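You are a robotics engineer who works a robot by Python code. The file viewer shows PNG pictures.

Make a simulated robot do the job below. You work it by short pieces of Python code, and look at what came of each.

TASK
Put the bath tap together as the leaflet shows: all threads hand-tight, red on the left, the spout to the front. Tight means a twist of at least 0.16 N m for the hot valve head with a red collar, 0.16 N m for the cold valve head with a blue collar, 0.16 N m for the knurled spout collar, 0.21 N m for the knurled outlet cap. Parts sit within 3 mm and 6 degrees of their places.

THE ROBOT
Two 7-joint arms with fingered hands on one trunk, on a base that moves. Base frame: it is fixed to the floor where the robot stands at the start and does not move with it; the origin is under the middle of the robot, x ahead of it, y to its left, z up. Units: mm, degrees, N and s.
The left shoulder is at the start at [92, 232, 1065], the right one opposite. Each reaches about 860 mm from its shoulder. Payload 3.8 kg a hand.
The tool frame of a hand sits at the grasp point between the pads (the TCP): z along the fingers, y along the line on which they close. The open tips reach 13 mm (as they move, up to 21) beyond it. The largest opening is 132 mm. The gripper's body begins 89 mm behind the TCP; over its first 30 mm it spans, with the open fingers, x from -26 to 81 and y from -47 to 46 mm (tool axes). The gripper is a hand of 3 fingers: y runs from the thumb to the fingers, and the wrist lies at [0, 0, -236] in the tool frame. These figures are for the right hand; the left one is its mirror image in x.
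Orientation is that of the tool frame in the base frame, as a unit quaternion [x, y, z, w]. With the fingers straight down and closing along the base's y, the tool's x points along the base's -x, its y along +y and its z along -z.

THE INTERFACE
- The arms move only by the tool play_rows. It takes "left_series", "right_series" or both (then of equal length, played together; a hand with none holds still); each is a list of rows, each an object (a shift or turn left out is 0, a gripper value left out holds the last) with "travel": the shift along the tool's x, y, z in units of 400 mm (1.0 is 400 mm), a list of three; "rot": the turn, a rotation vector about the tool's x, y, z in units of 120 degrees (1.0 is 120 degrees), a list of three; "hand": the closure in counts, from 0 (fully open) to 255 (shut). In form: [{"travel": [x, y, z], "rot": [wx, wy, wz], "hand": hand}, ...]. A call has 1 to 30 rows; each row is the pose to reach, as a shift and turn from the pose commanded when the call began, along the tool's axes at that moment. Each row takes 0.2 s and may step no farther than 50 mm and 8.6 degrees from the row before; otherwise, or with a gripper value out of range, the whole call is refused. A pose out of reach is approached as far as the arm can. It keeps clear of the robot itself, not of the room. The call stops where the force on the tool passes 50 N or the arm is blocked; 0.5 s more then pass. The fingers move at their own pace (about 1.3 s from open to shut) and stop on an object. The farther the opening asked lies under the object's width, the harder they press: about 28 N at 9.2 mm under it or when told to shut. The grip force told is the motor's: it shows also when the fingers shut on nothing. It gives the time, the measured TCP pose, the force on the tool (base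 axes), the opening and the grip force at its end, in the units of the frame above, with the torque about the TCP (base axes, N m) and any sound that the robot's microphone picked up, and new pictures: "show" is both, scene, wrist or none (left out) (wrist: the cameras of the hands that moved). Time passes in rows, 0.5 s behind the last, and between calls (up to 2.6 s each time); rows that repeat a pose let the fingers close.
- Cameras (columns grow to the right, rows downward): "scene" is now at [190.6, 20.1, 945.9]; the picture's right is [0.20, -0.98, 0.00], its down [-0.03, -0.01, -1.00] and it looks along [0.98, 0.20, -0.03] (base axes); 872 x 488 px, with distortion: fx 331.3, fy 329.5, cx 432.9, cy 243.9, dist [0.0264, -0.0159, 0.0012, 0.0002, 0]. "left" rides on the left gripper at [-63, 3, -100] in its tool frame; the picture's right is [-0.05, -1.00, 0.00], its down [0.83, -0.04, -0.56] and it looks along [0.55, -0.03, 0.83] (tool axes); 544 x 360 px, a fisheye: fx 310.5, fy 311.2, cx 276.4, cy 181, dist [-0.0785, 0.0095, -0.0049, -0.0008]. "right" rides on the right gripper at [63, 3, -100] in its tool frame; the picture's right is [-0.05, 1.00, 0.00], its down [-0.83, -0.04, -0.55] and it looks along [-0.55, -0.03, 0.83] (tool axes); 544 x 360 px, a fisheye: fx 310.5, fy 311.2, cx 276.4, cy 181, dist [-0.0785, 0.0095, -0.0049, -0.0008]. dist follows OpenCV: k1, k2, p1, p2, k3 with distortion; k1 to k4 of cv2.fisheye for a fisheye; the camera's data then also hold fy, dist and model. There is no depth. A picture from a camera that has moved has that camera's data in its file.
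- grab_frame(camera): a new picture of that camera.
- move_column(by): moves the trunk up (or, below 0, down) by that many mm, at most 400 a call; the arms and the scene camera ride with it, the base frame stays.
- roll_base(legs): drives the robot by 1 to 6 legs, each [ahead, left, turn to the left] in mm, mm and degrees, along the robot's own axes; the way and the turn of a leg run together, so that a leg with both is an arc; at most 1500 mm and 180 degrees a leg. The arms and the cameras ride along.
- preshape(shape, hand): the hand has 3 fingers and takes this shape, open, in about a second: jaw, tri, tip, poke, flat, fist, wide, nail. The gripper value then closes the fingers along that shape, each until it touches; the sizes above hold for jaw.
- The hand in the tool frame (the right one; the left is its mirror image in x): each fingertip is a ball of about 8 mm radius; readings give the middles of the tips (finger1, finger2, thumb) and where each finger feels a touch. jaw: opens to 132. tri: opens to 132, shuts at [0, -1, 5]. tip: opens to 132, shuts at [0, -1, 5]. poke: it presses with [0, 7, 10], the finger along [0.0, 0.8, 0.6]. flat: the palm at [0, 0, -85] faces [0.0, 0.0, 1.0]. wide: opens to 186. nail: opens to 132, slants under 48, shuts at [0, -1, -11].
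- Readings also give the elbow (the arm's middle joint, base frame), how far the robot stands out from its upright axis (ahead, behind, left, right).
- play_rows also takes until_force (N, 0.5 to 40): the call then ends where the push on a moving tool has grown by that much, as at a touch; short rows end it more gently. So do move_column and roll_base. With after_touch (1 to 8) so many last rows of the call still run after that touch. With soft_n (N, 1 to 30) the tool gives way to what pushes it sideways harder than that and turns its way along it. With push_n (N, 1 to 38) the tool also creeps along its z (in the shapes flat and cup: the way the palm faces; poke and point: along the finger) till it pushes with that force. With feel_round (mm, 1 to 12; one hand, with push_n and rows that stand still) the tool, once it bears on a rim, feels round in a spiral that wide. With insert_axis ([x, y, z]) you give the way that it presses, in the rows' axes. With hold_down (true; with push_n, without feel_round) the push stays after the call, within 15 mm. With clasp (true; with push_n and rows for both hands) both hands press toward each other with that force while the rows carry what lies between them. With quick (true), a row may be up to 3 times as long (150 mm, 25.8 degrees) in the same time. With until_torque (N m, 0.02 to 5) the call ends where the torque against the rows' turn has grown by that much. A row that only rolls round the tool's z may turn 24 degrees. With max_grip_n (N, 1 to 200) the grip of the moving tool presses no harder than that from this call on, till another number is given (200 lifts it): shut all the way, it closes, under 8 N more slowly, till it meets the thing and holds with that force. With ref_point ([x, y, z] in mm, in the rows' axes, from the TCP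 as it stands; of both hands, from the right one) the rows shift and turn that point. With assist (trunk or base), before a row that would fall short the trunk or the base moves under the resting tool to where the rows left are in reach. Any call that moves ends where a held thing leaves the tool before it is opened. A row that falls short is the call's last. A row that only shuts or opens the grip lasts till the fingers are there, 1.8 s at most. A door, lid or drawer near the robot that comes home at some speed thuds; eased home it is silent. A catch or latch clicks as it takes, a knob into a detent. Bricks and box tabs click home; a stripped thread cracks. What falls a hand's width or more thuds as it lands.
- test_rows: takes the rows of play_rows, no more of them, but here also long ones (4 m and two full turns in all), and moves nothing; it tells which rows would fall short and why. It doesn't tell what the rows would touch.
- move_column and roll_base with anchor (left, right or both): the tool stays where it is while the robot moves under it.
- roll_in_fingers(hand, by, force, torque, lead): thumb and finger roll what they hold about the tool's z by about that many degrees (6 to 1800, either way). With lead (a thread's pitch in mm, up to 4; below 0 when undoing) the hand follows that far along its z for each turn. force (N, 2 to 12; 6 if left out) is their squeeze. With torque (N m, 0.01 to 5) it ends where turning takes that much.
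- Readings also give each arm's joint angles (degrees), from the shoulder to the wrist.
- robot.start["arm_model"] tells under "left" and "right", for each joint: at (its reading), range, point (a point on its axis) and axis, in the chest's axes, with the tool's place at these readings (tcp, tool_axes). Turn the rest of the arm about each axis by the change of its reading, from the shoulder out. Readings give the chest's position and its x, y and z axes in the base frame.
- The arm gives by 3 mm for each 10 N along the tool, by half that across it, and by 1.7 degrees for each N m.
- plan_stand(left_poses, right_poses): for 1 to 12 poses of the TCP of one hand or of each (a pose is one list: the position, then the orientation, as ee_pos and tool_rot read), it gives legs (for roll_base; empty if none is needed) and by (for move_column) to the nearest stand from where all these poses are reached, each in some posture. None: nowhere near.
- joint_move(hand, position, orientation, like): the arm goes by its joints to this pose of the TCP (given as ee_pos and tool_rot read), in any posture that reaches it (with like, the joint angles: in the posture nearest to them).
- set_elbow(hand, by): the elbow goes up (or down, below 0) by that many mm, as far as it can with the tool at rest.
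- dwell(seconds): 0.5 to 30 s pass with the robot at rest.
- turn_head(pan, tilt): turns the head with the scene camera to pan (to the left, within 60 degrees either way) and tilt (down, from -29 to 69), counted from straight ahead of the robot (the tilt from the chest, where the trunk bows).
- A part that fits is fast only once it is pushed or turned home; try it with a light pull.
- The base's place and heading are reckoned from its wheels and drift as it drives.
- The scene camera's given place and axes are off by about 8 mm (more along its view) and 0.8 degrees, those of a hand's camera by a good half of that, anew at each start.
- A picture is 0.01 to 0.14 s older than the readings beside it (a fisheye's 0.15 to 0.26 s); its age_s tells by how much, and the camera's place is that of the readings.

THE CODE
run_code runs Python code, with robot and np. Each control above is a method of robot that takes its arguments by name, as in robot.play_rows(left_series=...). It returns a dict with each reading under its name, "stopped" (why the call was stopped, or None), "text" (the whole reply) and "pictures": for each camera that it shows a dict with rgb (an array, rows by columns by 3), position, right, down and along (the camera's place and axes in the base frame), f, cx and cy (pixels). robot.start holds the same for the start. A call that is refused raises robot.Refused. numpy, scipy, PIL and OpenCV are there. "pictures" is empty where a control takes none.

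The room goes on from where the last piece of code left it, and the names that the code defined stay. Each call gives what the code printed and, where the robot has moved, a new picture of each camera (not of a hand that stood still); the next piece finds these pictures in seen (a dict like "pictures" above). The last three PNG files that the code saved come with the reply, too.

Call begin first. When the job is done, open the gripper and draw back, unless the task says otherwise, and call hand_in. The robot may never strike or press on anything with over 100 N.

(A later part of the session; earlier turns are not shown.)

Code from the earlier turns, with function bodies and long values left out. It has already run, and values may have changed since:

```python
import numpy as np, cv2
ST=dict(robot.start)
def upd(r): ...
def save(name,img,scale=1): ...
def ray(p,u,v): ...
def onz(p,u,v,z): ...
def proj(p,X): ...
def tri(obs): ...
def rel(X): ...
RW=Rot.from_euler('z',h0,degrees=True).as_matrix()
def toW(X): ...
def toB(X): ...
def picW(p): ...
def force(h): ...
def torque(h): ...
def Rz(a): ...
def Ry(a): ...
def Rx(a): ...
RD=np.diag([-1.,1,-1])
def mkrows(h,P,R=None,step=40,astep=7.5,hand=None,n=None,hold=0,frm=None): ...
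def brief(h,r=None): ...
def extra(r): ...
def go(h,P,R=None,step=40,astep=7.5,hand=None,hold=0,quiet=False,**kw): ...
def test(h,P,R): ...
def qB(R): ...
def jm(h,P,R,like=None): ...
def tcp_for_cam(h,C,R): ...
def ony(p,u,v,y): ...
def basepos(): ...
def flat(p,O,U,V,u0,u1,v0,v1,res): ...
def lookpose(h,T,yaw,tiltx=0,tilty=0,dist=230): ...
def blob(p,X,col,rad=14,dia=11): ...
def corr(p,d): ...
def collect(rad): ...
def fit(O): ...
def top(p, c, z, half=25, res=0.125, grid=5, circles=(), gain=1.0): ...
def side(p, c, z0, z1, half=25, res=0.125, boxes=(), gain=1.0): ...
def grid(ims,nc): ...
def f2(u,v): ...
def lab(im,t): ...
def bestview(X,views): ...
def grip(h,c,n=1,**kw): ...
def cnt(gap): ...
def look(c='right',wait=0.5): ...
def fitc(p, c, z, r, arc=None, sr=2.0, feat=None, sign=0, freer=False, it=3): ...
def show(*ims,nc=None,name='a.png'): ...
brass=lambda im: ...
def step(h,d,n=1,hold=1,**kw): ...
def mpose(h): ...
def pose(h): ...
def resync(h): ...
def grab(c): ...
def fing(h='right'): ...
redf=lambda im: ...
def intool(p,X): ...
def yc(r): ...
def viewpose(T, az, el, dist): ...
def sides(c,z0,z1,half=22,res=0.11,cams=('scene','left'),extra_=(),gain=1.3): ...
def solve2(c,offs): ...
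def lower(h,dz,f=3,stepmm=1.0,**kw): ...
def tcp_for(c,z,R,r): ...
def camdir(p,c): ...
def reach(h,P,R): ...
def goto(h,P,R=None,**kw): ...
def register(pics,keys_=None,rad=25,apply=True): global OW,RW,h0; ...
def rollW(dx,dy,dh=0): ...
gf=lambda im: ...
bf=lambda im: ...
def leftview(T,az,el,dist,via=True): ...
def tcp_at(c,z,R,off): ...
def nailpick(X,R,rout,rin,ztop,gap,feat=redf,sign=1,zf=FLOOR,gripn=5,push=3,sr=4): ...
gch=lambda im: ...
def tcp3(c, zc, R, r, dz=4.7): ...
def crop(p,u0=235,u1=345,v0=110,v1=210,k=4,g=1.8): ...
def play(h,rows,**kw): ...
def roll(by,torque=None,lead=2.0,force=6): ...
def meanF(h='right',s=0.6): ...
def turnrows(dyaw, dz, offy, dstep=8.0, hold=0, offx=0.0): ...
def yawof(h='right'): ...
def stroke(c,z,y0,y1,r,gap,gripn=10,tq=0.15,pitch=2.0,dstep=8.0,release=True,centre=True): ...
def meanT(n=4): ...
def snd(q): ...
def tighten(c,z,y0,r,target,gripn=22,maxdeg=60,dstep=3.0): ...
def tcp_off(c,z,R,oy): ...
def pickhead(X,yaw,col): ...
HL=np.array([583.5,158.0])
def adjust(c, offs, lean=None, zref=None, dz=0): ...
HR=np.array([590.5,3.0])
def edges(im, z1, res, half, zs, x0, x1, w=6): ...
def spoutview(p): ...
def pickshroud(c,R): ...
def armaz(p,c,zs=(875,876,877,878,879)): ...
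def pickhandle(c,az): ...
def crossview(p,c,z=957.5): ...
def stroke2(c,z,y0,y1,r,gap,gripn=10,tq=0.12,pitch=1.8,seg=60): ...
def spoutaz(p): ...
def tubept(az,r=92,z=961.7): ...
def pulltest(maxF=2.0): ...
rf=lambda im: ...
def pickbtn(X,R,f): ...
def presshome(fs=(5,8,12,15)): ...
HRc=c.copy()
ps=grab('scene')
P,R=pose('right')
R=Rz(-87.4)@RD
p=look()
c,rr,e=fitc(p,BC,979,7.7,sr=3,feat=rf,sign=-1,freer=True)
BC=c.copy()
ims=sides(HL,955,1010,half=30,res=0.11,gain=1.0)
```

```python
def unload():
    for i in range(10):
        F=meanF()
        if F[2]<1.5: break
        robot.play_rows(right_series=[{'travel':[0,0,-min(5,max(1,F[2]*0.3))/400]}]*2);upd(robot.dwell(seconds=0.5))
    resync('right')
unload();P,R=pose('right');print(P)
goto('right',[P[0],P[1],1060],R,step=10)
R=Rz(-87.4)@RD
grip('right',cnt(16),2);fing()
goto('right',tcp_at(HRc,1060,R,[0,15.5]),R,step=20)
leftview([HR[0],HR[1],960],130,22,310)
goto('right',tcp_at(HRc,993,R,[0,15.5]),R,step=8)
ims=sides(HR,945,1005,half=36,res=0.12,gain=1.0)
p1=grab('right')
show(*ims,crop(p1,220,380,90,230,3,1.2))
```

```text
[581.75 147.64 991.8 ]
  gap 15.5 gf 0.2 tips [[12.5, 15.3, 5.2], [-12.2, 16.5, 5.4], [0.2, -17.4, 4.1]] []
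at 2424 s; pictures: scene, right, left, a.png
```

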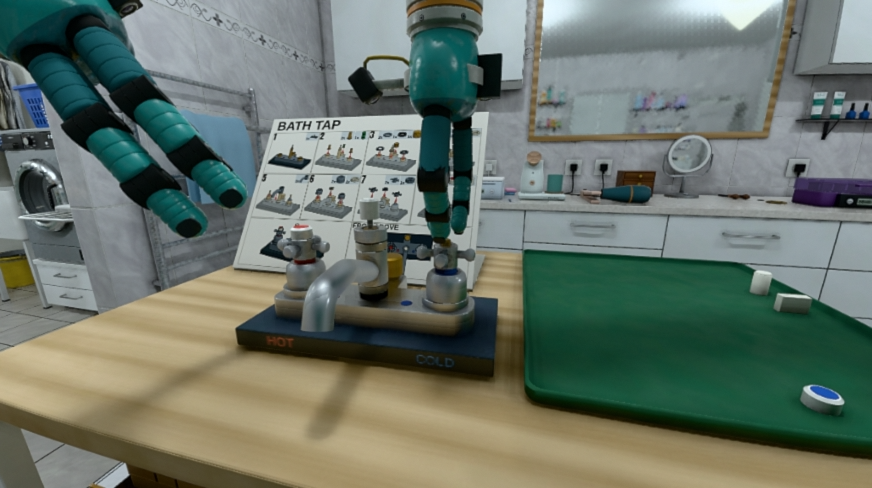

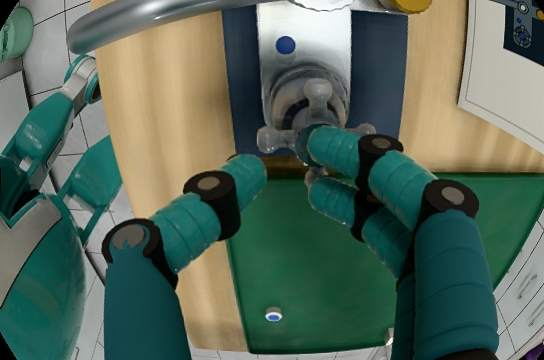

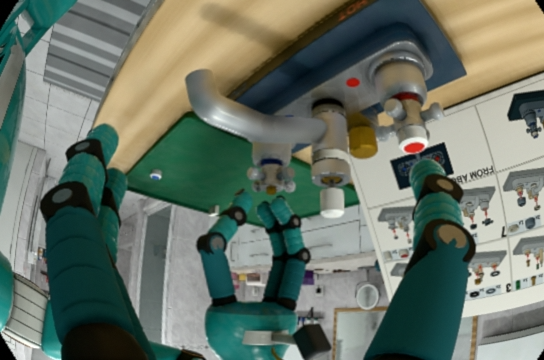

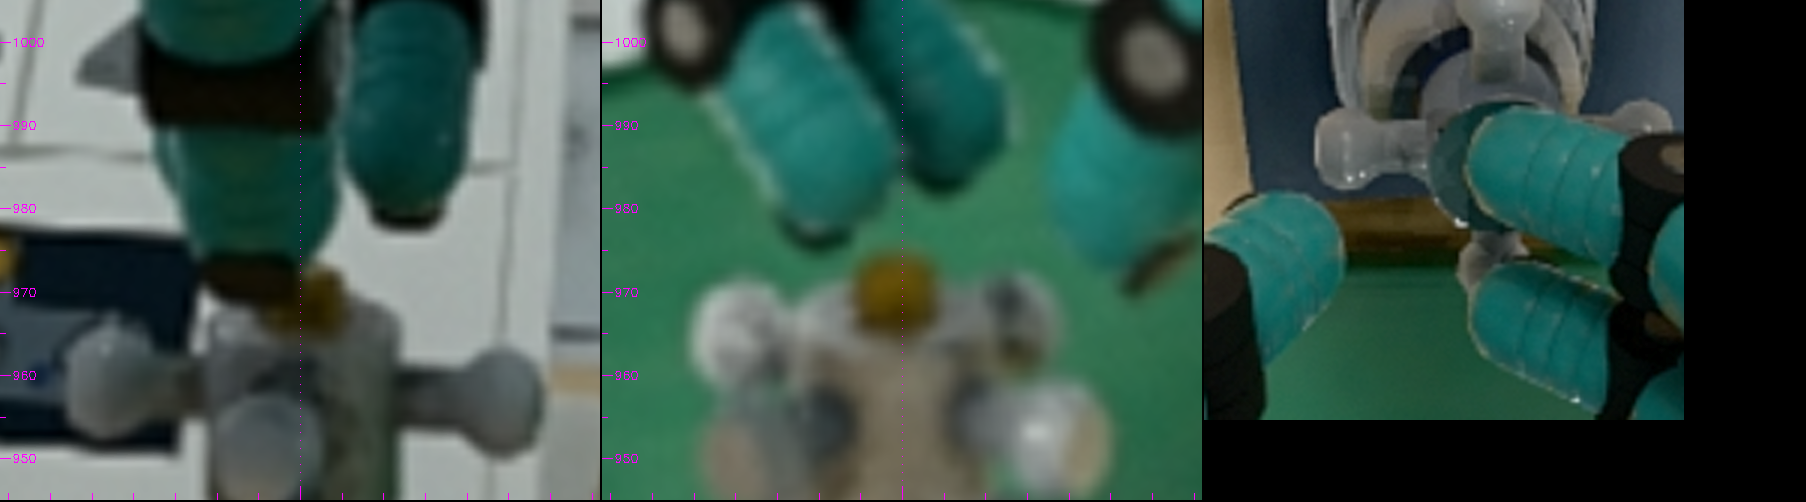

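```python
adjust(HR,{'scene':0,'left':-1.8})
r=lower('right',16,f=3,stepmm=0.6);fing()
assert r['stopped'] and pose('right')[0][2]>978.5
for f in (7,11,15,20):
    r=play('right',[{}]*8,push_n=f);print(f,mpose('right')[0],RW.T@np.array(ST['right_mean force']),snd(r),r['stopped']);fing()
    if snd(r) or mpose('right')[0][2]<977: break
ims=sides(HR,935,1005,half=36,res=0.12,gain=1.0)
p1=grab('right')
show(*ims,crop(p1,220,380,90,230,3,1.2))
```

```text
shift [-2.   -0.44]
lower: from 992.9 to 981.6 (aim 976.9) F [-0.54  0.66  1.  ] T [ 0.04 -0.03  0.  ] gap 16.0 | stopped in row 25 (right hand): the force on the tool changed by as much as was asked; the commanded pose now lies on the row's line, as far along as the tool got
  gap 16.0 gf 0.0 tips [[12.5, 15.3, 5.2], [-12.2, 16.5, 5.4], [0.2, -17.4, 4.1]] ['right_touch: [[5.2, 16.8, 8.7], -, -]']
7 [573.16   2.6  982.1 ] [-0.2  -0.22  7.15] [] None
  gap 14.2 gf 0.1 tips [[11.6, 16.3, 5.9], [-12.2, 14.6, 6.4], [0.2, -17.4, 4.1]] ['right_touch: [[8.9, 14.6, 14.4], [-9.8, 14.5, 15.1], -]']
11 [574.26   3.12 982.  ] [ 0.26 -0.92  9.97] [] None
  gap 16.1 gf 0.1 tips [[12.1, 16.9, 5.3], [-12.4, 15.8, 5.1], [0.2, -17.4, 4.1]] ['right_touch: [[9.1, 16.0, 13.5], [-9.2, 15.5, 14.7], -]']
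15 [574.76   3.18 982.3 ] [ 1.96 -1.21 14.97] [] None
  gap 14.5 gf 0.0 tips [[10.9, 15.7, 6.2], [-12.4, 15.8, 5.1], [0.2, -17.4, 4.1]] ['right_touch: [[8.7, 15.9, 14.1], [-9.6, 15.1, 14.6], -]']
20 [574.59   3.28 981.6 ] [ 2.03 -2.03 19.1 ] [] None
  gap 16.1 gf 0.1 tips [[12.6, 16.0, 5.1], [-12.4, 15.8, 5.1], [0.2, -17.4, 4.1]] ['right_touch: [[9.2, 15.6, 13.9], [-9.4, 15.0, 14.4], -]']
at 2437 s; pictures: scene, right, a.png
```

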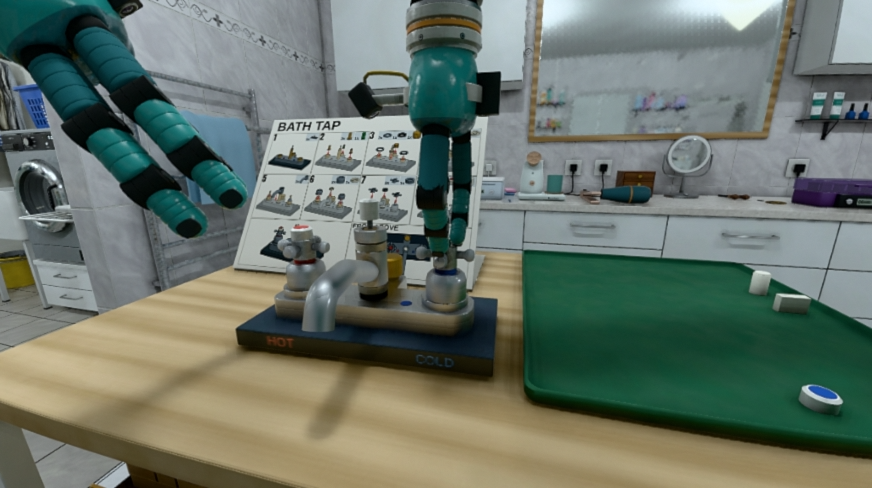

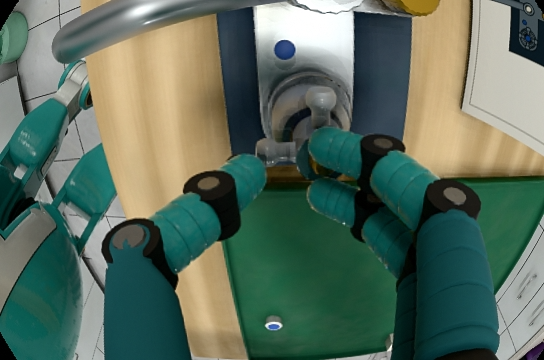

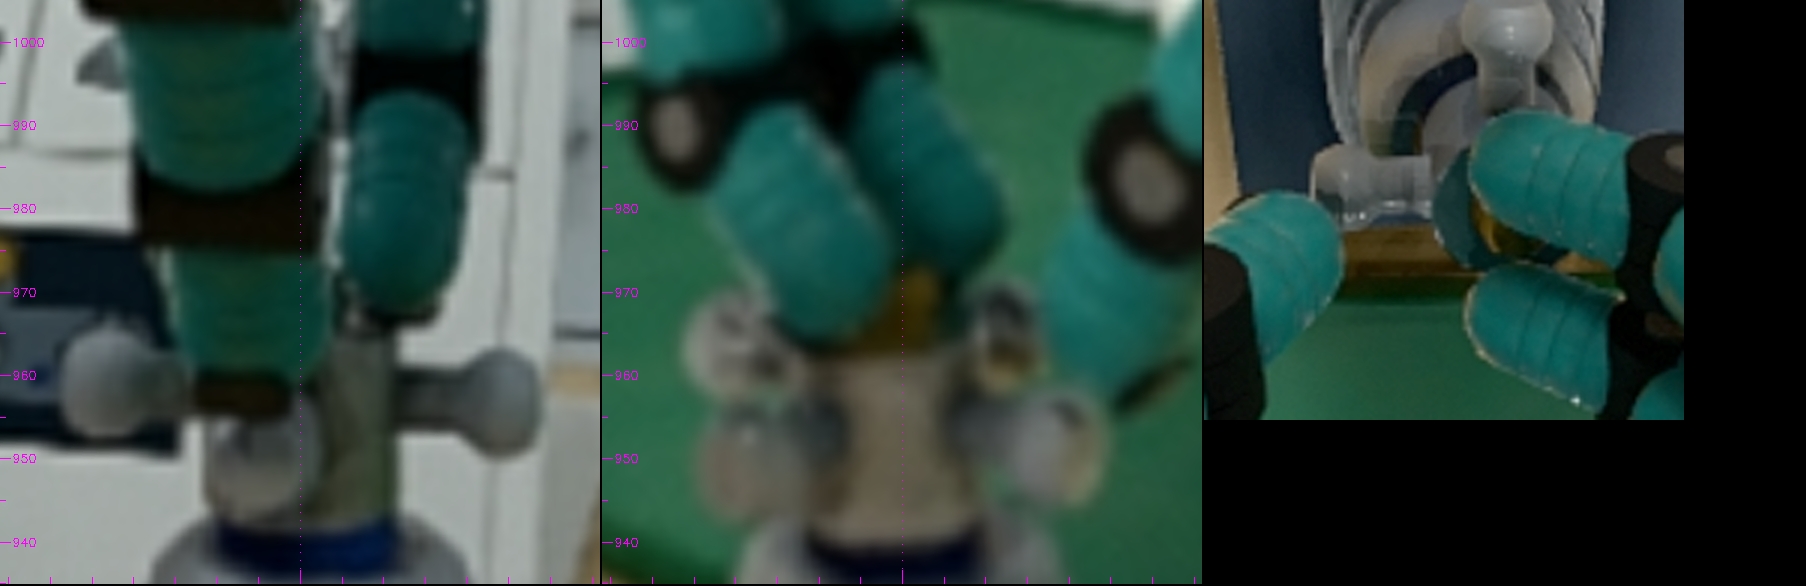

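```python
unload();P,R=pose('right')
goto('right',[P[0],P[1],1040],R,step=10)
goto('right',[680,-250,1000],Rz(-80)@RD,step=30)
P,R=pose('left');goto('left',P+[-25,30,45],R)
r=upd(robot.roll_base(legs=[[-47,70,-8]]));extra(r)
resync('right');resync('left');upd(robot.dwell(seconds=0.6))
x1=register([grab('scene'),grab('right')],keys_=['rdot','bdot','bbtn'],apply=False);print(pose('right')[0],pose('left')[0])
```

```text
>> stops so far: 1
shift [-0.2   2.86  0.06] [('bdot', array([-0.3, -0.2])), ('bbtn', array([0.1, 0.1])), ('bbtn', array([0.1, 0.1]))]
[ 582.04 -309.86  999.7 ] [ 403.81  135.36 1075.8 ]
at 2457 s; pictures: scene, right, left
```

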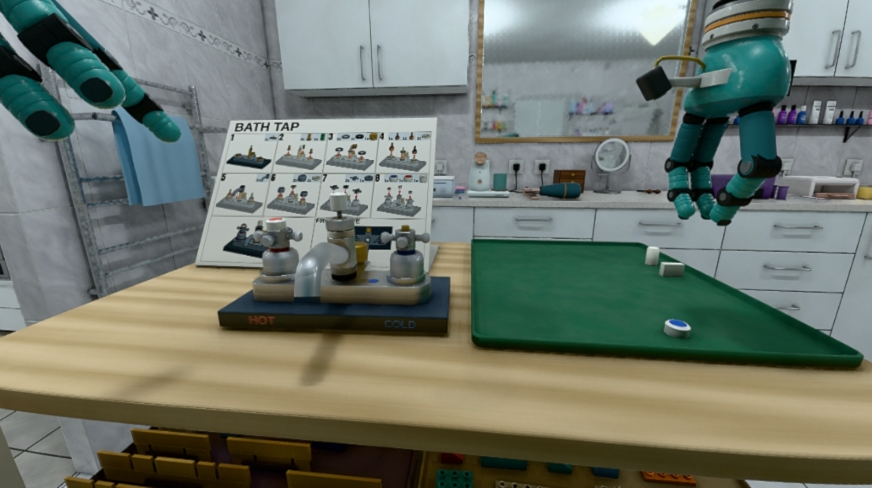

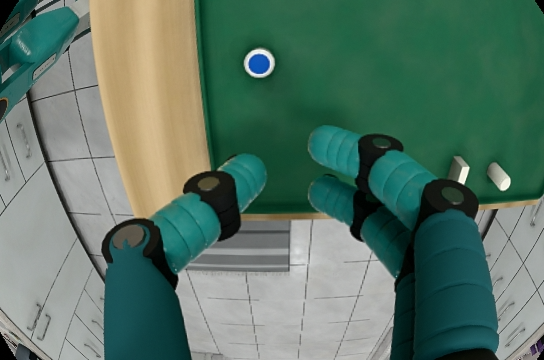

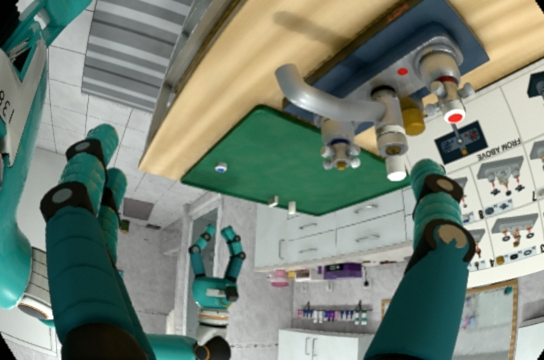

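```python
x1=register([grab('scene'),grab('right')],keys_=['bdot','bbtn'],apply=True)
leftview([HR[0],HR[1],970],130,18,310,via=False)
X=np.array([565.4,-294.4]);R=Rz(-8)@RD
print(reach('right',[X[0],X[1],878],R),reach('right',[X[0],X[1],930],R))
grip('right',cnt(34),1,max_grip_n=8)
goto('right',[X[0]+10,X[1],950],R,step=15)
goto('right',[X[0],X[1],905],R,step=10)
p=look()
bf=lambda im:im[...,2]-im[...,0]
c,rr,e=fitc(p,X,876,7.7,sr=4,feat=bf,sign=-1);c,rr,e=fitc(p,c,876,rr,sr=1.5,feat=bf,sign=-1,freer=True);print(c,rr,e)
BBp=c.copy()
offB=pickbtn(BBp,R,bf)
```

```text
shift [-0.2   2.84  0.06] [('bdot', array([-0.3, -0.2])), ('bbtn', array([0.1, 0.1])), ('bbtn', array([0.1, 0.1]))]
(True, 'every row is in reach') (True, 'every row is in reach')
[ 566.65 -295.24] 7.690746430441242 0.014997142622421723
[ 567.21 -294.77] 0.14998098211714272
lower: from 885.1 to 879.8 (aim 876.1) F [0.3  0.52 0.2 ] T [ 0.    0.02 -0.01] gap 31.8 | stopped in row 12 (right hand): the force on the tool changed by as much as was asked; the commanded pose now lies on the row's line, as far along as the tool got
  gap 31.8 gf 0.1 tips [[12.2, 23.0, 5.3], [-12.0, 23.7, 4.8], [-0.5, -24.4, 3.8]] ['right_touch: [-, -, [0.1, -27.0, 13.4]]']
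right p [ 566.81 -298.5   878.7 ] z [-0. -0. -1.] y [ 0.14  0.99 -0.  ] F [-0.97 -0.48  0.5 ] T [0.03 0.01 0.  ] gap 13.4 gf 5.0 stop None
  gap 13.4 gf 5.0 tips [[12.2, 15.5, 5.9], [-11.9, 14.6, 4.8], [-0.8, -14.3, 4.8]] ['right_touch: [[9.4, 11.0, 6.7], [-6.3, 10.5, 4.5], [1.2, -9.0, 4.4]]']
  gap 12.3 gf 7.0 tips [[12.2, 15.5, 5.9], [-11.9, 14.6, 4.8], [-0.8, -14.3, 4.8]] ['right_touch: [[7.8, 11.1, 6.3], [-6.8, 9.2, 4.6], [1.1, -8.0, 3.9]]']
[1.23 2.37 2.8 ] 7.795927149970916 0.0747271833357695
at 2478 s; pictures: scene, right, left, a.png
```

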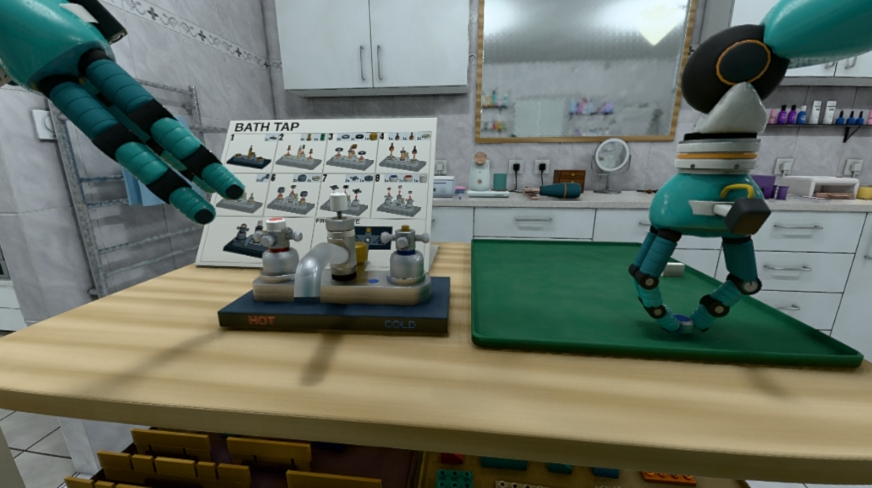

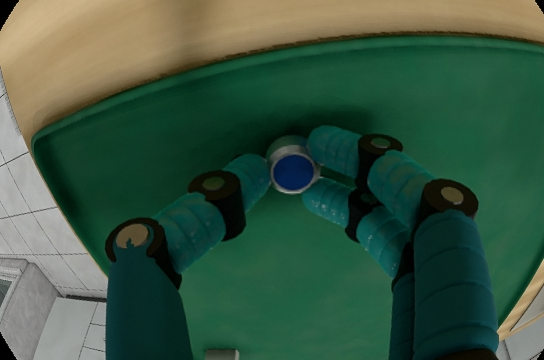

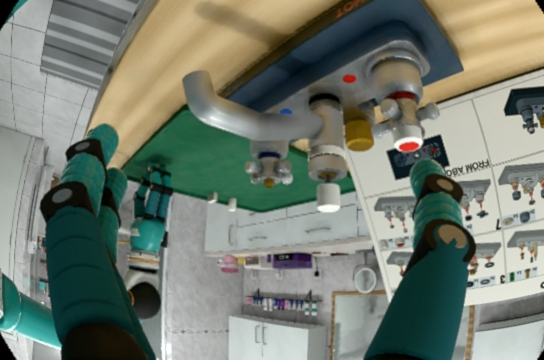

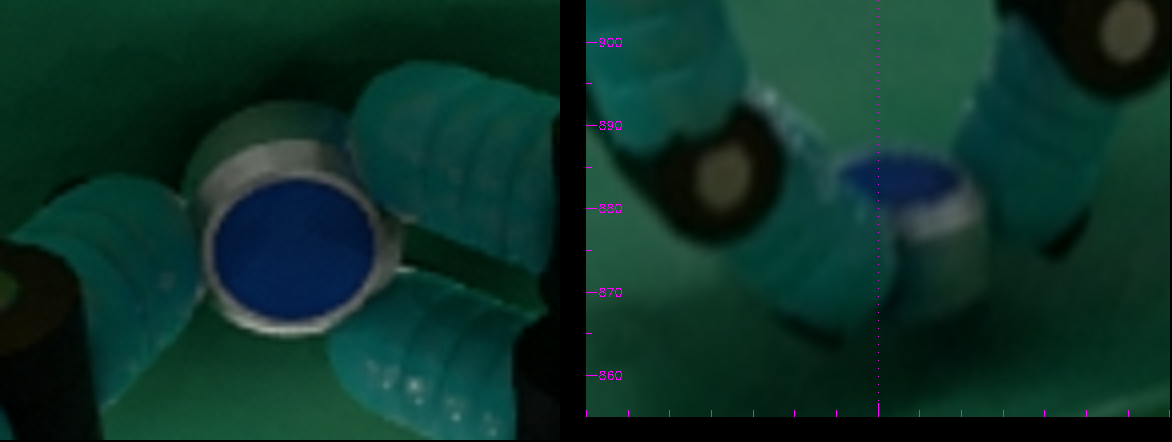

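```python
P,R=pose('right')
go('right',P+[10,0,35],step=6,quiet=True);fing()
assert ST['right_finger_gap']>10
R=Rz(-42)@RD
goto('right',[620,-200,1010],R,step=12);fing()
goto('right',tcp_at(HRc,1012,R,offB),R,step=14);fing()
goto('right',tcp_at(HRc,995,R,offB),R,step=3)
ims=sides(HRc,955,1005,half=24,res=0.09,gain=1.1)
p1=grab('right')
show(*ims,crop(p1,220,360,110,220,4,1.0))
```

```text
gap 12.3 gf 6.8 tips [[12.2, 15.5, 5.9], [-11.9, 14.6, 4.8], [-0.8, -14.3, 4.8]] ['right_touch: [[8.3, 10.8, 5.5], [-7.3, 10.5, 5.1], [1.5, -7.4, 4.2]]']
  gap 12.2 gf 7.3 tips [[11.8, 16.0, 5.0], [-11.9, 14.6, 4.8], [-0.8, -14.3, 4.8]] ['right_touch: [[7.6, 11.0, 6.3], [-7.0, 9.8, 4.6], [0.9, -7.7, 4.4]]']
  gap 12.2 gf 6.6 tips [[11.8, 16.0, 5.0], [-11.9, 14.6, 4.8], [-0.8, -14.3, 4.8]] ['right_touch: [[7.4, 11.0, 6.1], [-6.9, 10.1, 5.4], [0.3, -8.2, 3.5]]']
at 2491 s; pictures: scene, right, a.png
```

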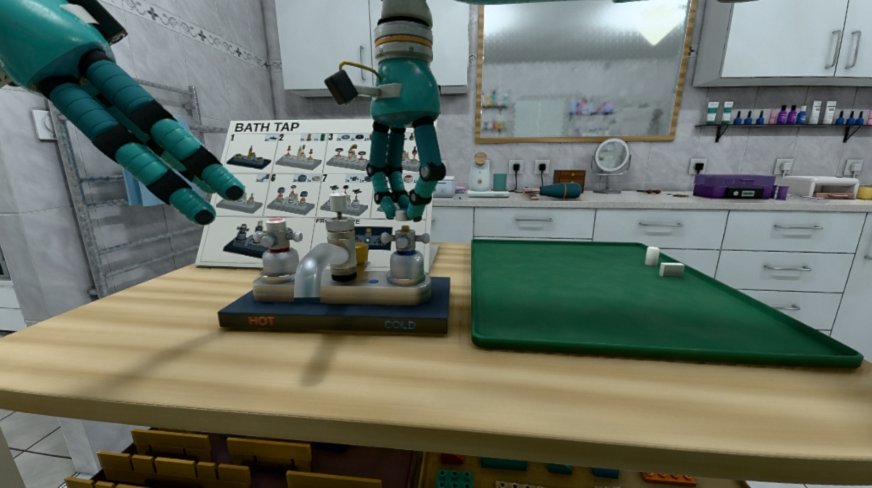

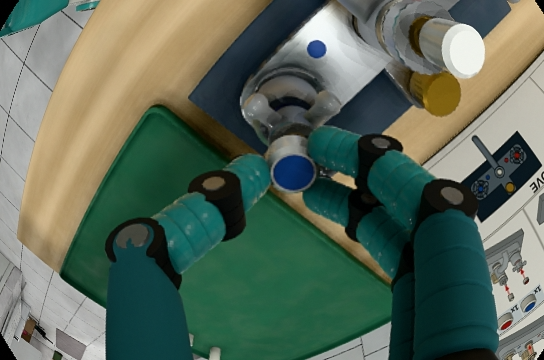

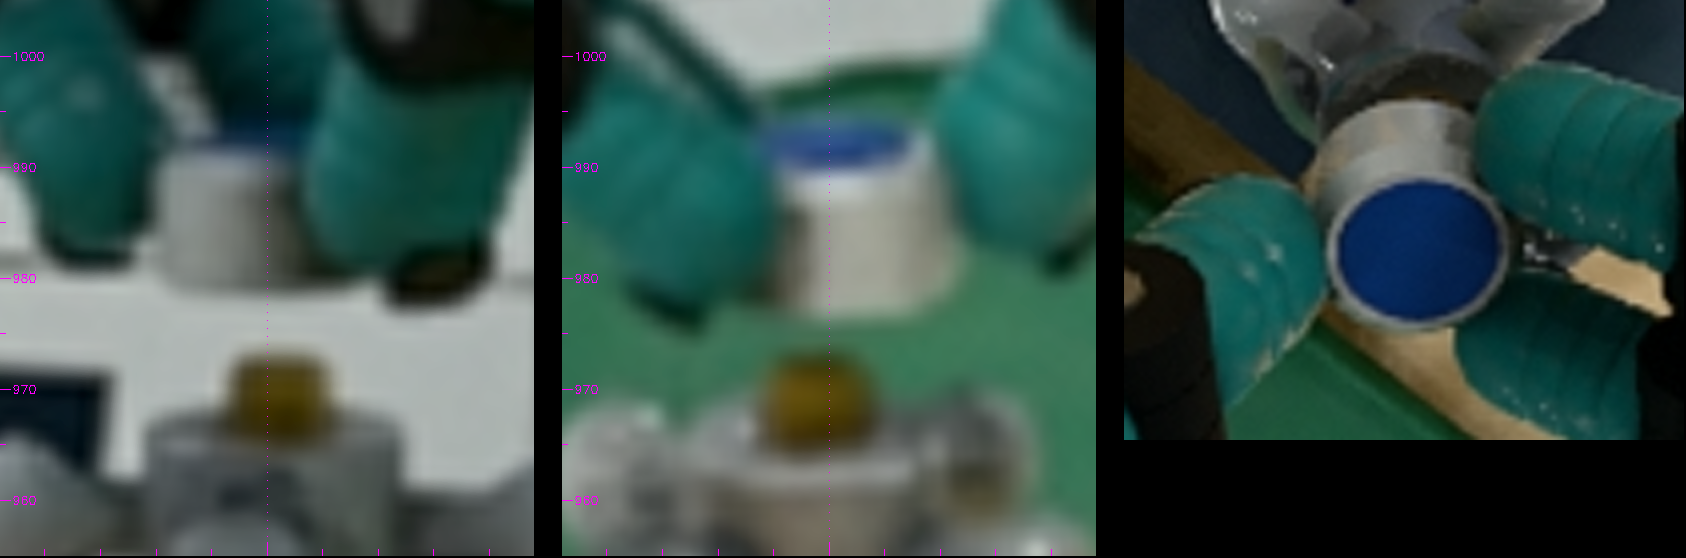

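```python
adjust(HRc,{'scene':0,'left':1.5},dz=-4.5);fing()
ims=sides(HRc,955,1000,half=22,res=0.08,gain=1.1)
p1=grab('right')
show(*ims,crop(p1,220,360,110,220,4,1.0))
```

```text
shift [1.69 0.35]
  gap 12.2 gf 6.9 tips [[11.8, 16.0, 5.0], [-11.9, 14.6, 4.8], [-0.8, -14.3, 4.8]] ['right_touch: [[7.4, 10.9, 6.2], [-7.1, 10.5, 5.2], [0.8, -7.3, 4.3]]']
at 2493 s; pictures: scene, right, a.png
```

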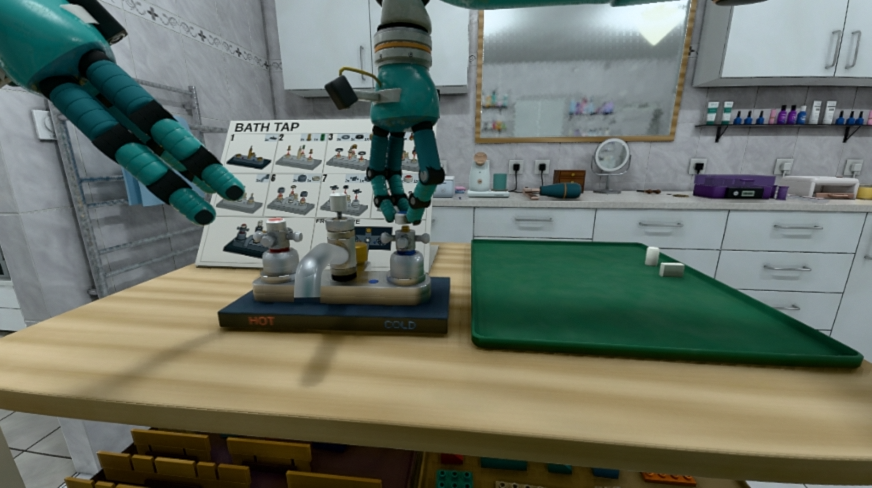

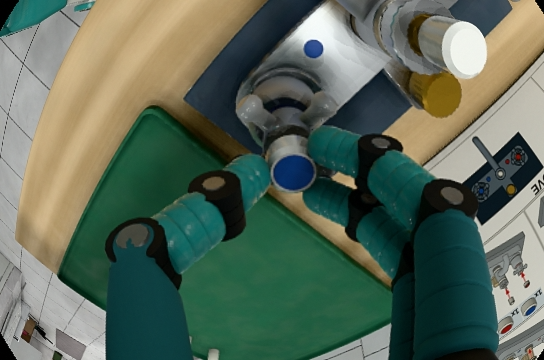

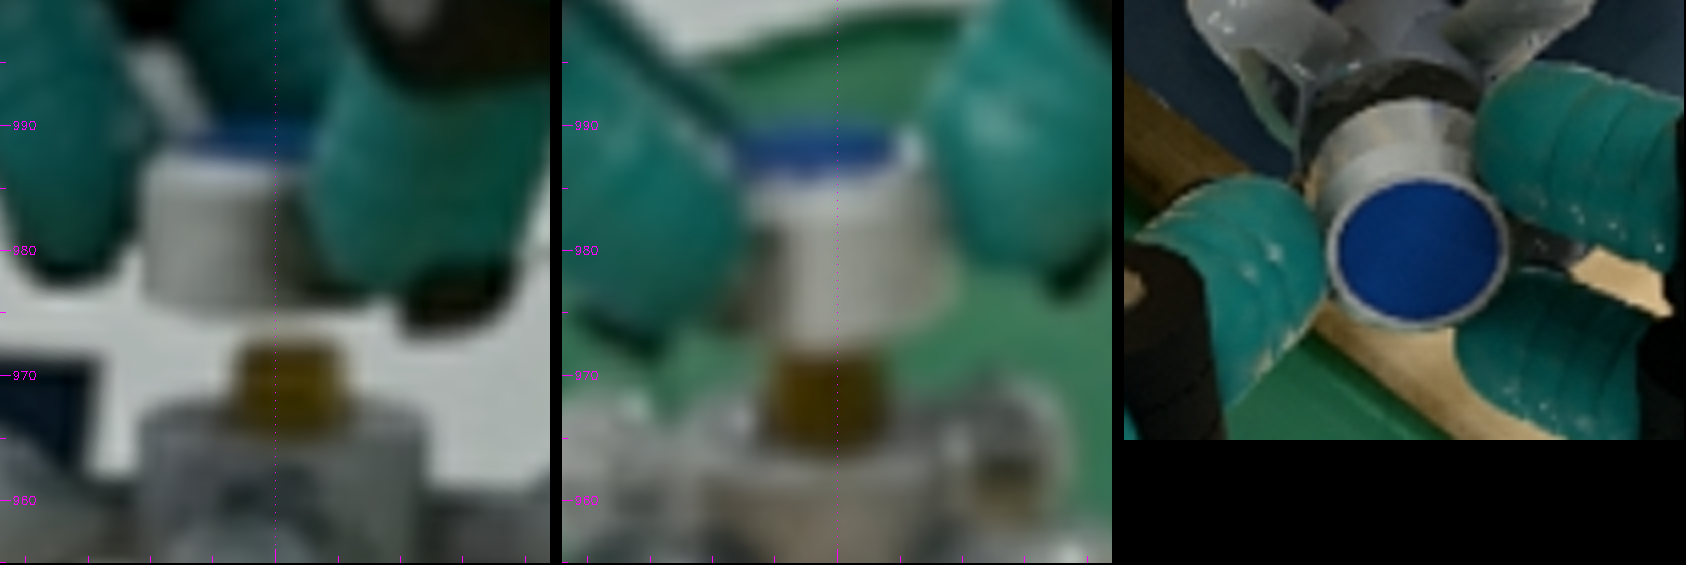

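```python
adjust(HRc,{'scene':-0.7,'left':-0.6})
ims0=sides(HRc,955,1000,half=22,res=0.1,gain=1.1)
r=lower('right',13,f=3,stepmm=0.5);print(meanF(),snd(r));fing()
ims=sides(HRc,955,1000,half=22,res=0.1,gain=1.1)
show(*ims0,*ims)
```

```text
shift [-0.15 -0.74]
lower: from 990.9 to 984.0 (aim 977.9) F [ 0.2  -0.46  0.3 ] T [ 0.03 -0.01 -0.03] gap 12.3 | stopped in row 18 (right hand): the force on the tool changed by as much as was asked; the commanded pose now lies on the row's line, as far along as the tool got
[ 0.32 -0.27 -0.17] []
  gap 12.3 gf 6.8 tips [[11.8, 16.0, 5.0], [-11.9, 14.6, 4.8], [-0.8, -14.3, 4.8]] ['right_touch: [[9.2, 11.3, 6.2], [-7.0, 9.7, 5.0], [1.3, -8.1, 4.4]]']
at 2499 s; pictures: scene, right, a.png
```

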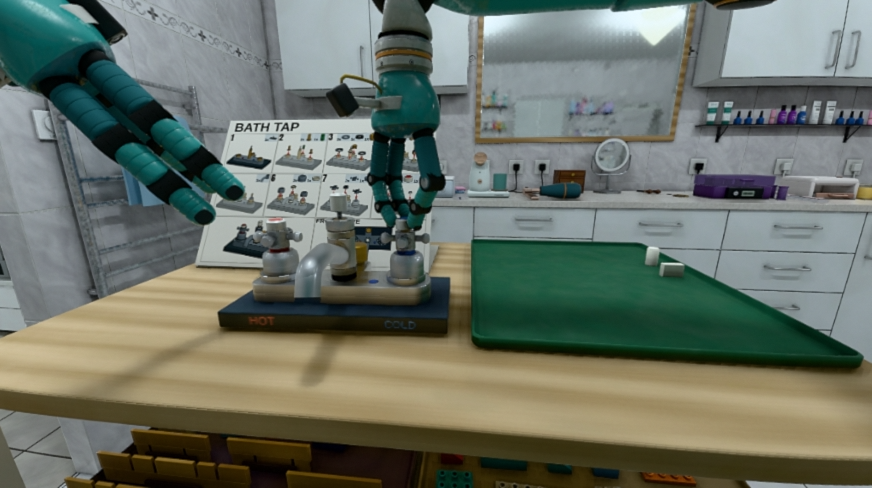

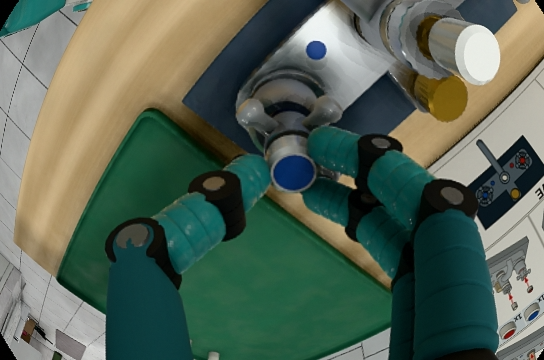

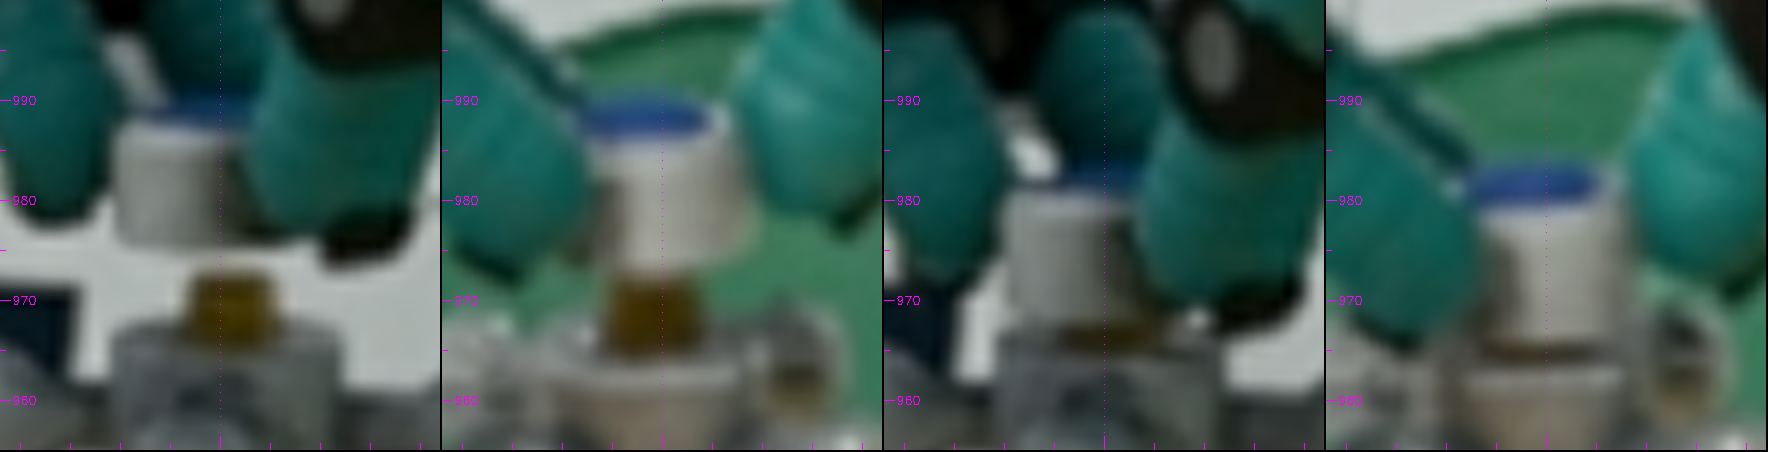

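```python
r=play('right',[{}]*10,push_n=3);print(mpose('right')[0],RW.T@np.array(ST['right_mean force']),snd(r));fing()
r=grip('right',255,2,max_grip_n=18,push_n=3);fing()
for f in (6,9,12):
    r=play('right',[{}]*8,push_n=f);print(f,mpose('right')[0],RW.T@np.array(ST['right_mean force']),snd(r),r['stopped']);fing()
    if snd(r): break
ims=sides(HRc,955,1000,half=22,res=0.08,gain=1.1)
p1=grab('right')
show(*ims,crop(p1,220,360,110,220,4,1.0))
```

```text
[589.99   0.42 979.9 ] [ 0.15 -0.27  2.12] []
  gap 12.4 gf 7.3 tips [[11.7, 15.4, 4.9], [-11.9, 14.6, 4.8], [-0.8, -14.3, 4.8]] ['right_touch: [[7.7, 10.9, 6.6], [-7.4, 9.8, 5.1], [1.4, -8.3, 3.9]]']
  gap 12.3 gf 18.0 tips [[11.7, 15.4, 4.9], [-11.9, 13.1, 5.2], [0.0, -14.2, 2.8]] ['right_touch: [[9.1, 11.0, 6.8], [-7.0, 10.2, 6.9], [1.2, -8.0, 3.7]]']
6 [590.06   0.14 979.7 ] [ 0.08 -1.5   5.31] [] None
  gap 12.4 gf 18.1 tips [[11.7, 15.4, 4.9], [-11.9, 13.1, 5.2], [0.0, -14.2, 2.8]] ['right_touch: [[9.1, 11.6, 5.9], [-6.9, 10.7, 7.1], [0.7, -7.2, 4.0]]']
9 [590.26  -0.32 980.6 ] [ 0.18 -2.82  8.03] [] None
  gap 12.7 gf 18.1 tips [[11.7, 15.4, 4.9], [-11.9, 13.1, 5.2], [0.0, -14.2, 2.8]] ['right_touch: [[8.2, 11.0, 6.7], [-6.4, 10.6, 6.9], [0.4, -8.1, 4.1]]']
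12 [590.77  -0.03 979.7 ] [ 0.   -3.59 11.03] ['heard: snap'] None
  gap 12.8 gf 18.0 tips [[11.7, 15.4, 4.9], [-11.9, 13.1, 5.2], [0.0, -14.2, 2.8]] ['right_touch: [[9.8, 10.7, 5.5], [-7.4, 9.7, 5.7], [1.1, -8.4, 3.4]]', 'heard: snap']
at 2508 s; pictures: scene, right, a.png
```

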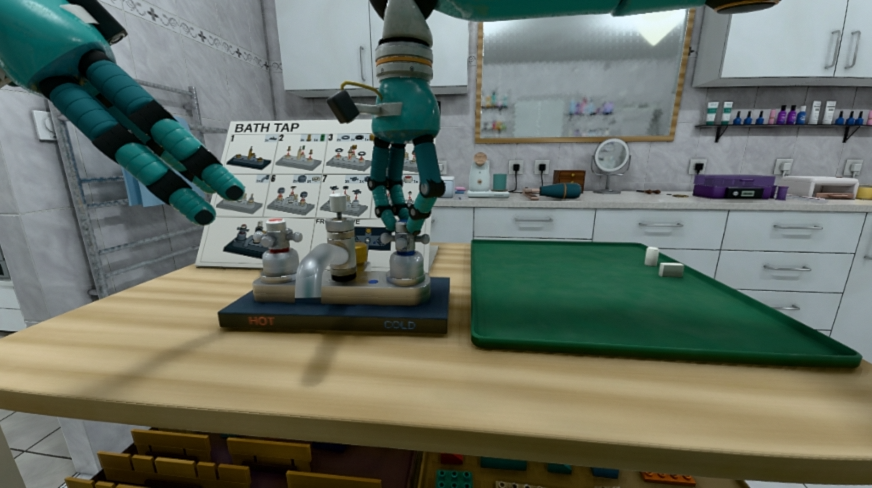

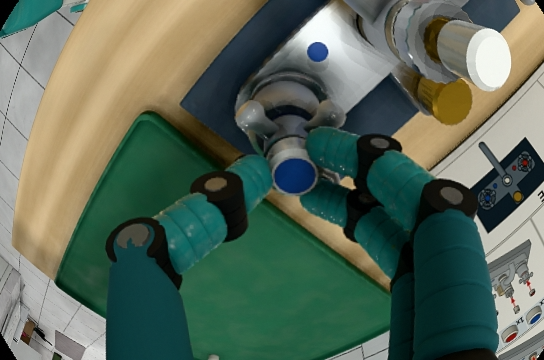

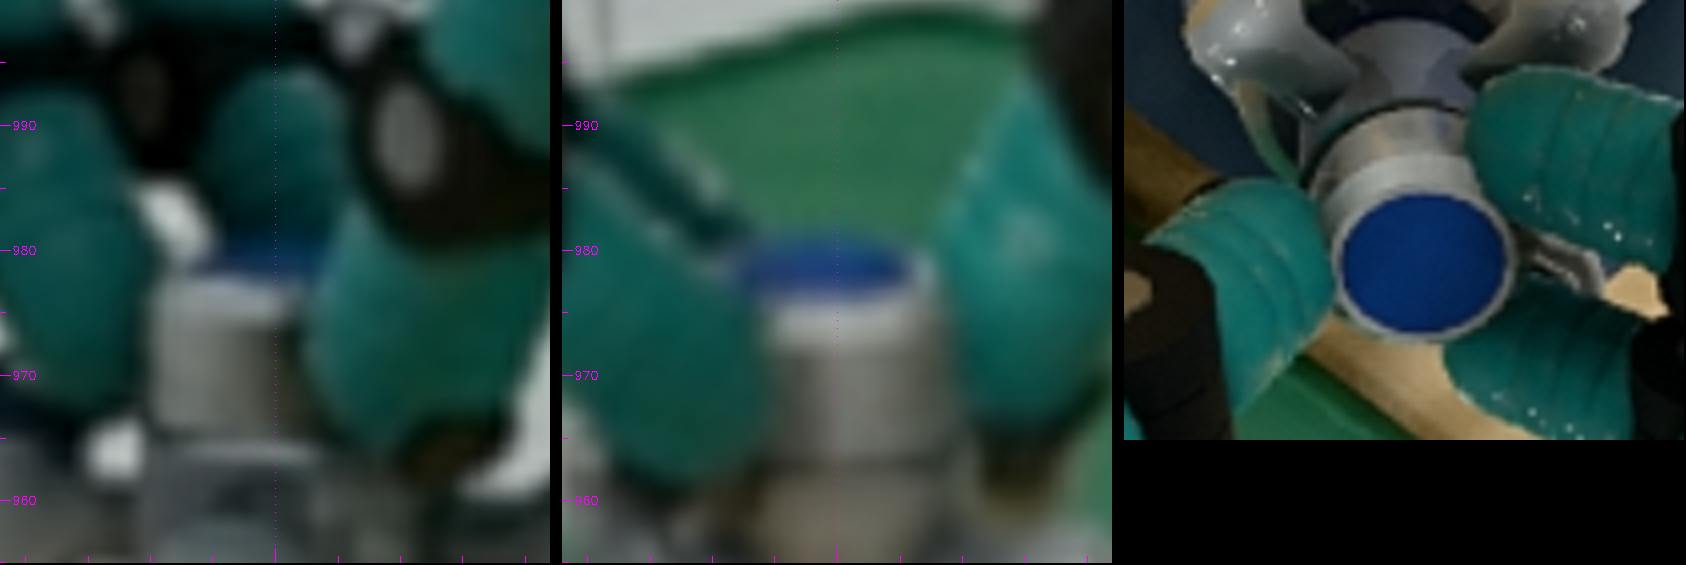

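```python
def pulltest2(zmax):
    for i in range(18):
        F=meanF();z=mpose('right')[0][2];print('  Fz %.1f z %.1f'%(F[2],z),end=';')
        if F[2]<-2 or z>zmax: break
        r=upd(robot.play_rows(right_series=[{'travel':[0,0,-(1.5 if F[2]>4 else 0.6)/400]}]*2))
        if snd(r): print(snd(r))
    print();resync('right');return F[2]<-2
ok=pulltest2(982.5);print('fast',ok)
step('right',[0,0,-0.8])
r=grip('right',cnt(32),2);print(snd(r))
resync('right');P,R=pose('right')
go('right',[P[0],P[1],1055],step=8,until_force=5,quiet=True)
ims=sides(HRc,935,1000,half=34,res=0.12,gain=1.1)
show(*ims)
```

```text
Fz 11.6 z 979.6;  Fz 7.7 z 980.0;  Fz 7.4 z 980.0;  Fz 5.3 z 980.2;  Fz 3.2 z 981.0;  Fz 4.1 z 981.0;  Fz 0.5 z 981.3;  Fz 0.6 z 981.3;  Fz -1.2 z 982.2;  Fz -2.7 z 982.7;
fast True
[]
at 2524 s; pictures: scene, right, a.png
```

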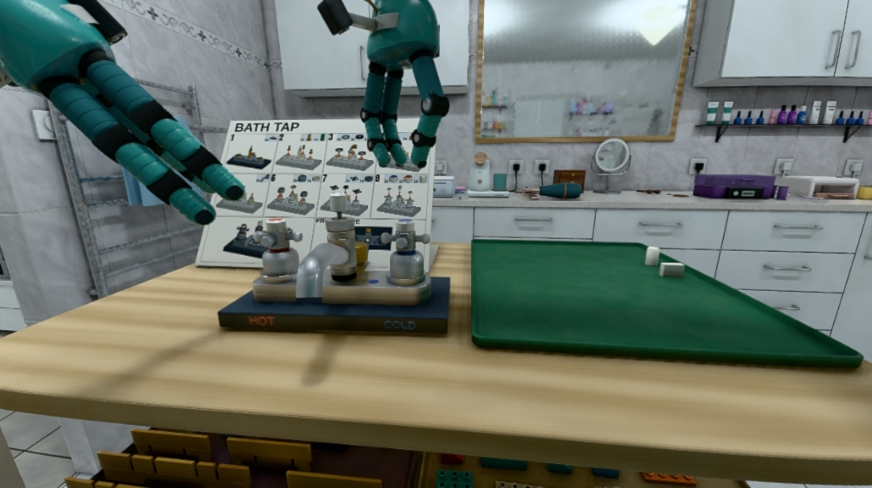

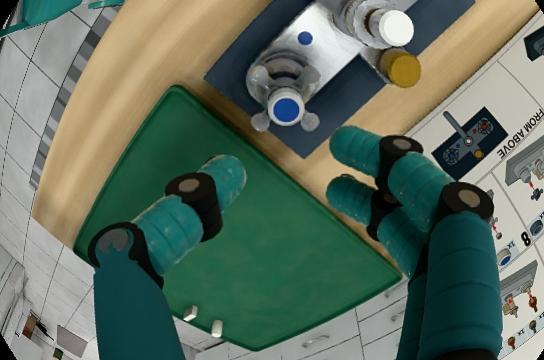

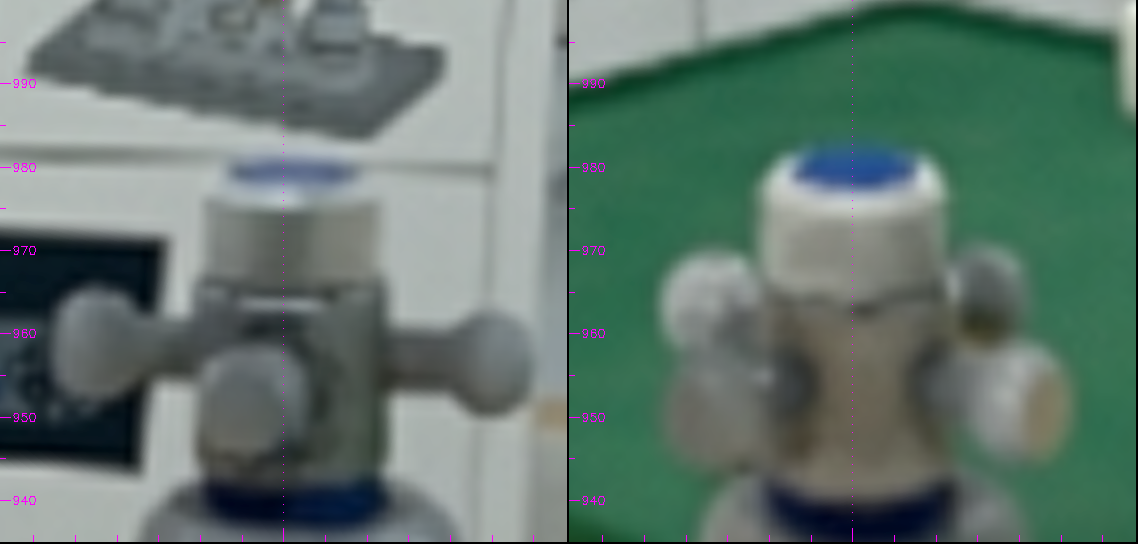

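```python
leftview([HL[0],HL[1],965],130,12,275)
R=Rz(-42)@RD
goto('right',[HL[0],HL[1],1055],R,step=20)
goto('right',[HL[0],HL[1],1005],R,step=8)
p=look();c,rr,e=fitc(p,BC,979,7.7,sr=4,feat=rf,sign=-1);c,rr,e=fitc(p,c,979,7.7,sr=2,feat=rf,sign=-1,freer=True);print(c,rr,e);BC=c.copy()
im=crossview(p,BC)
goto('right',tcp_for(BC,992,R,11),R,step=4)
r=lower('right',11.5,f=3,stepmm=0.8)
grip('right',cnt(22));r=grip('right',255,3,max_grip_n=12);fing()
F=meanF();print(F)
if np.hypot(F[0],F[1])>1.2: step('right',np.clip([F[0]*0.2,F[1]*0.2,0],-1.2,1.2))
ims0=sides(HL,955,1000,half=22,res=0.1,gain=1.1)
ok=pulltest2(mpose('right')[0][2]+2.2);print('fast',ok)
ims=sides(HL,955,1000,half=22,res=0.1,gain=1.1)
show(*ims0,im,*ims,nc=3)
```

```text
goto left [480.57 270.87 995.46] err [-0.01 -1.57  0.36] ang 0.28 None
[584.58 158.1 ] 7.748233661316847 0.009106797885886062
lower: from 992.0 to 980.8 (aim 980.5) F [ 0.07 -0.27 -0.3 ] T [-0.01 -0.   -0.02] gap 30.9 | None
  gap 12.0 gf 9.4 tips [[11.6, 15.6, 5.6], [-12.6, 14.1, 5.7], [-0.5, -14.5, 4.6]] ['right_touch: [[7.8, 10.4, 6.4], [-7.5, 8.9, 4.3], [0.8, -8.0, 4.8]]']
[-0.44 -0.78  0.34]
  Fz -0.1 z 981.5;  Fz 0.1 z 981.6;  Fz 0.3 z 981.5;  Fz 0.2 z 981.5;  Fz -1.9 z 982.1;  Fz -2.6 z 983.7;
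fast True
at 2554 s; pictures: scene, right, left, a.png
```

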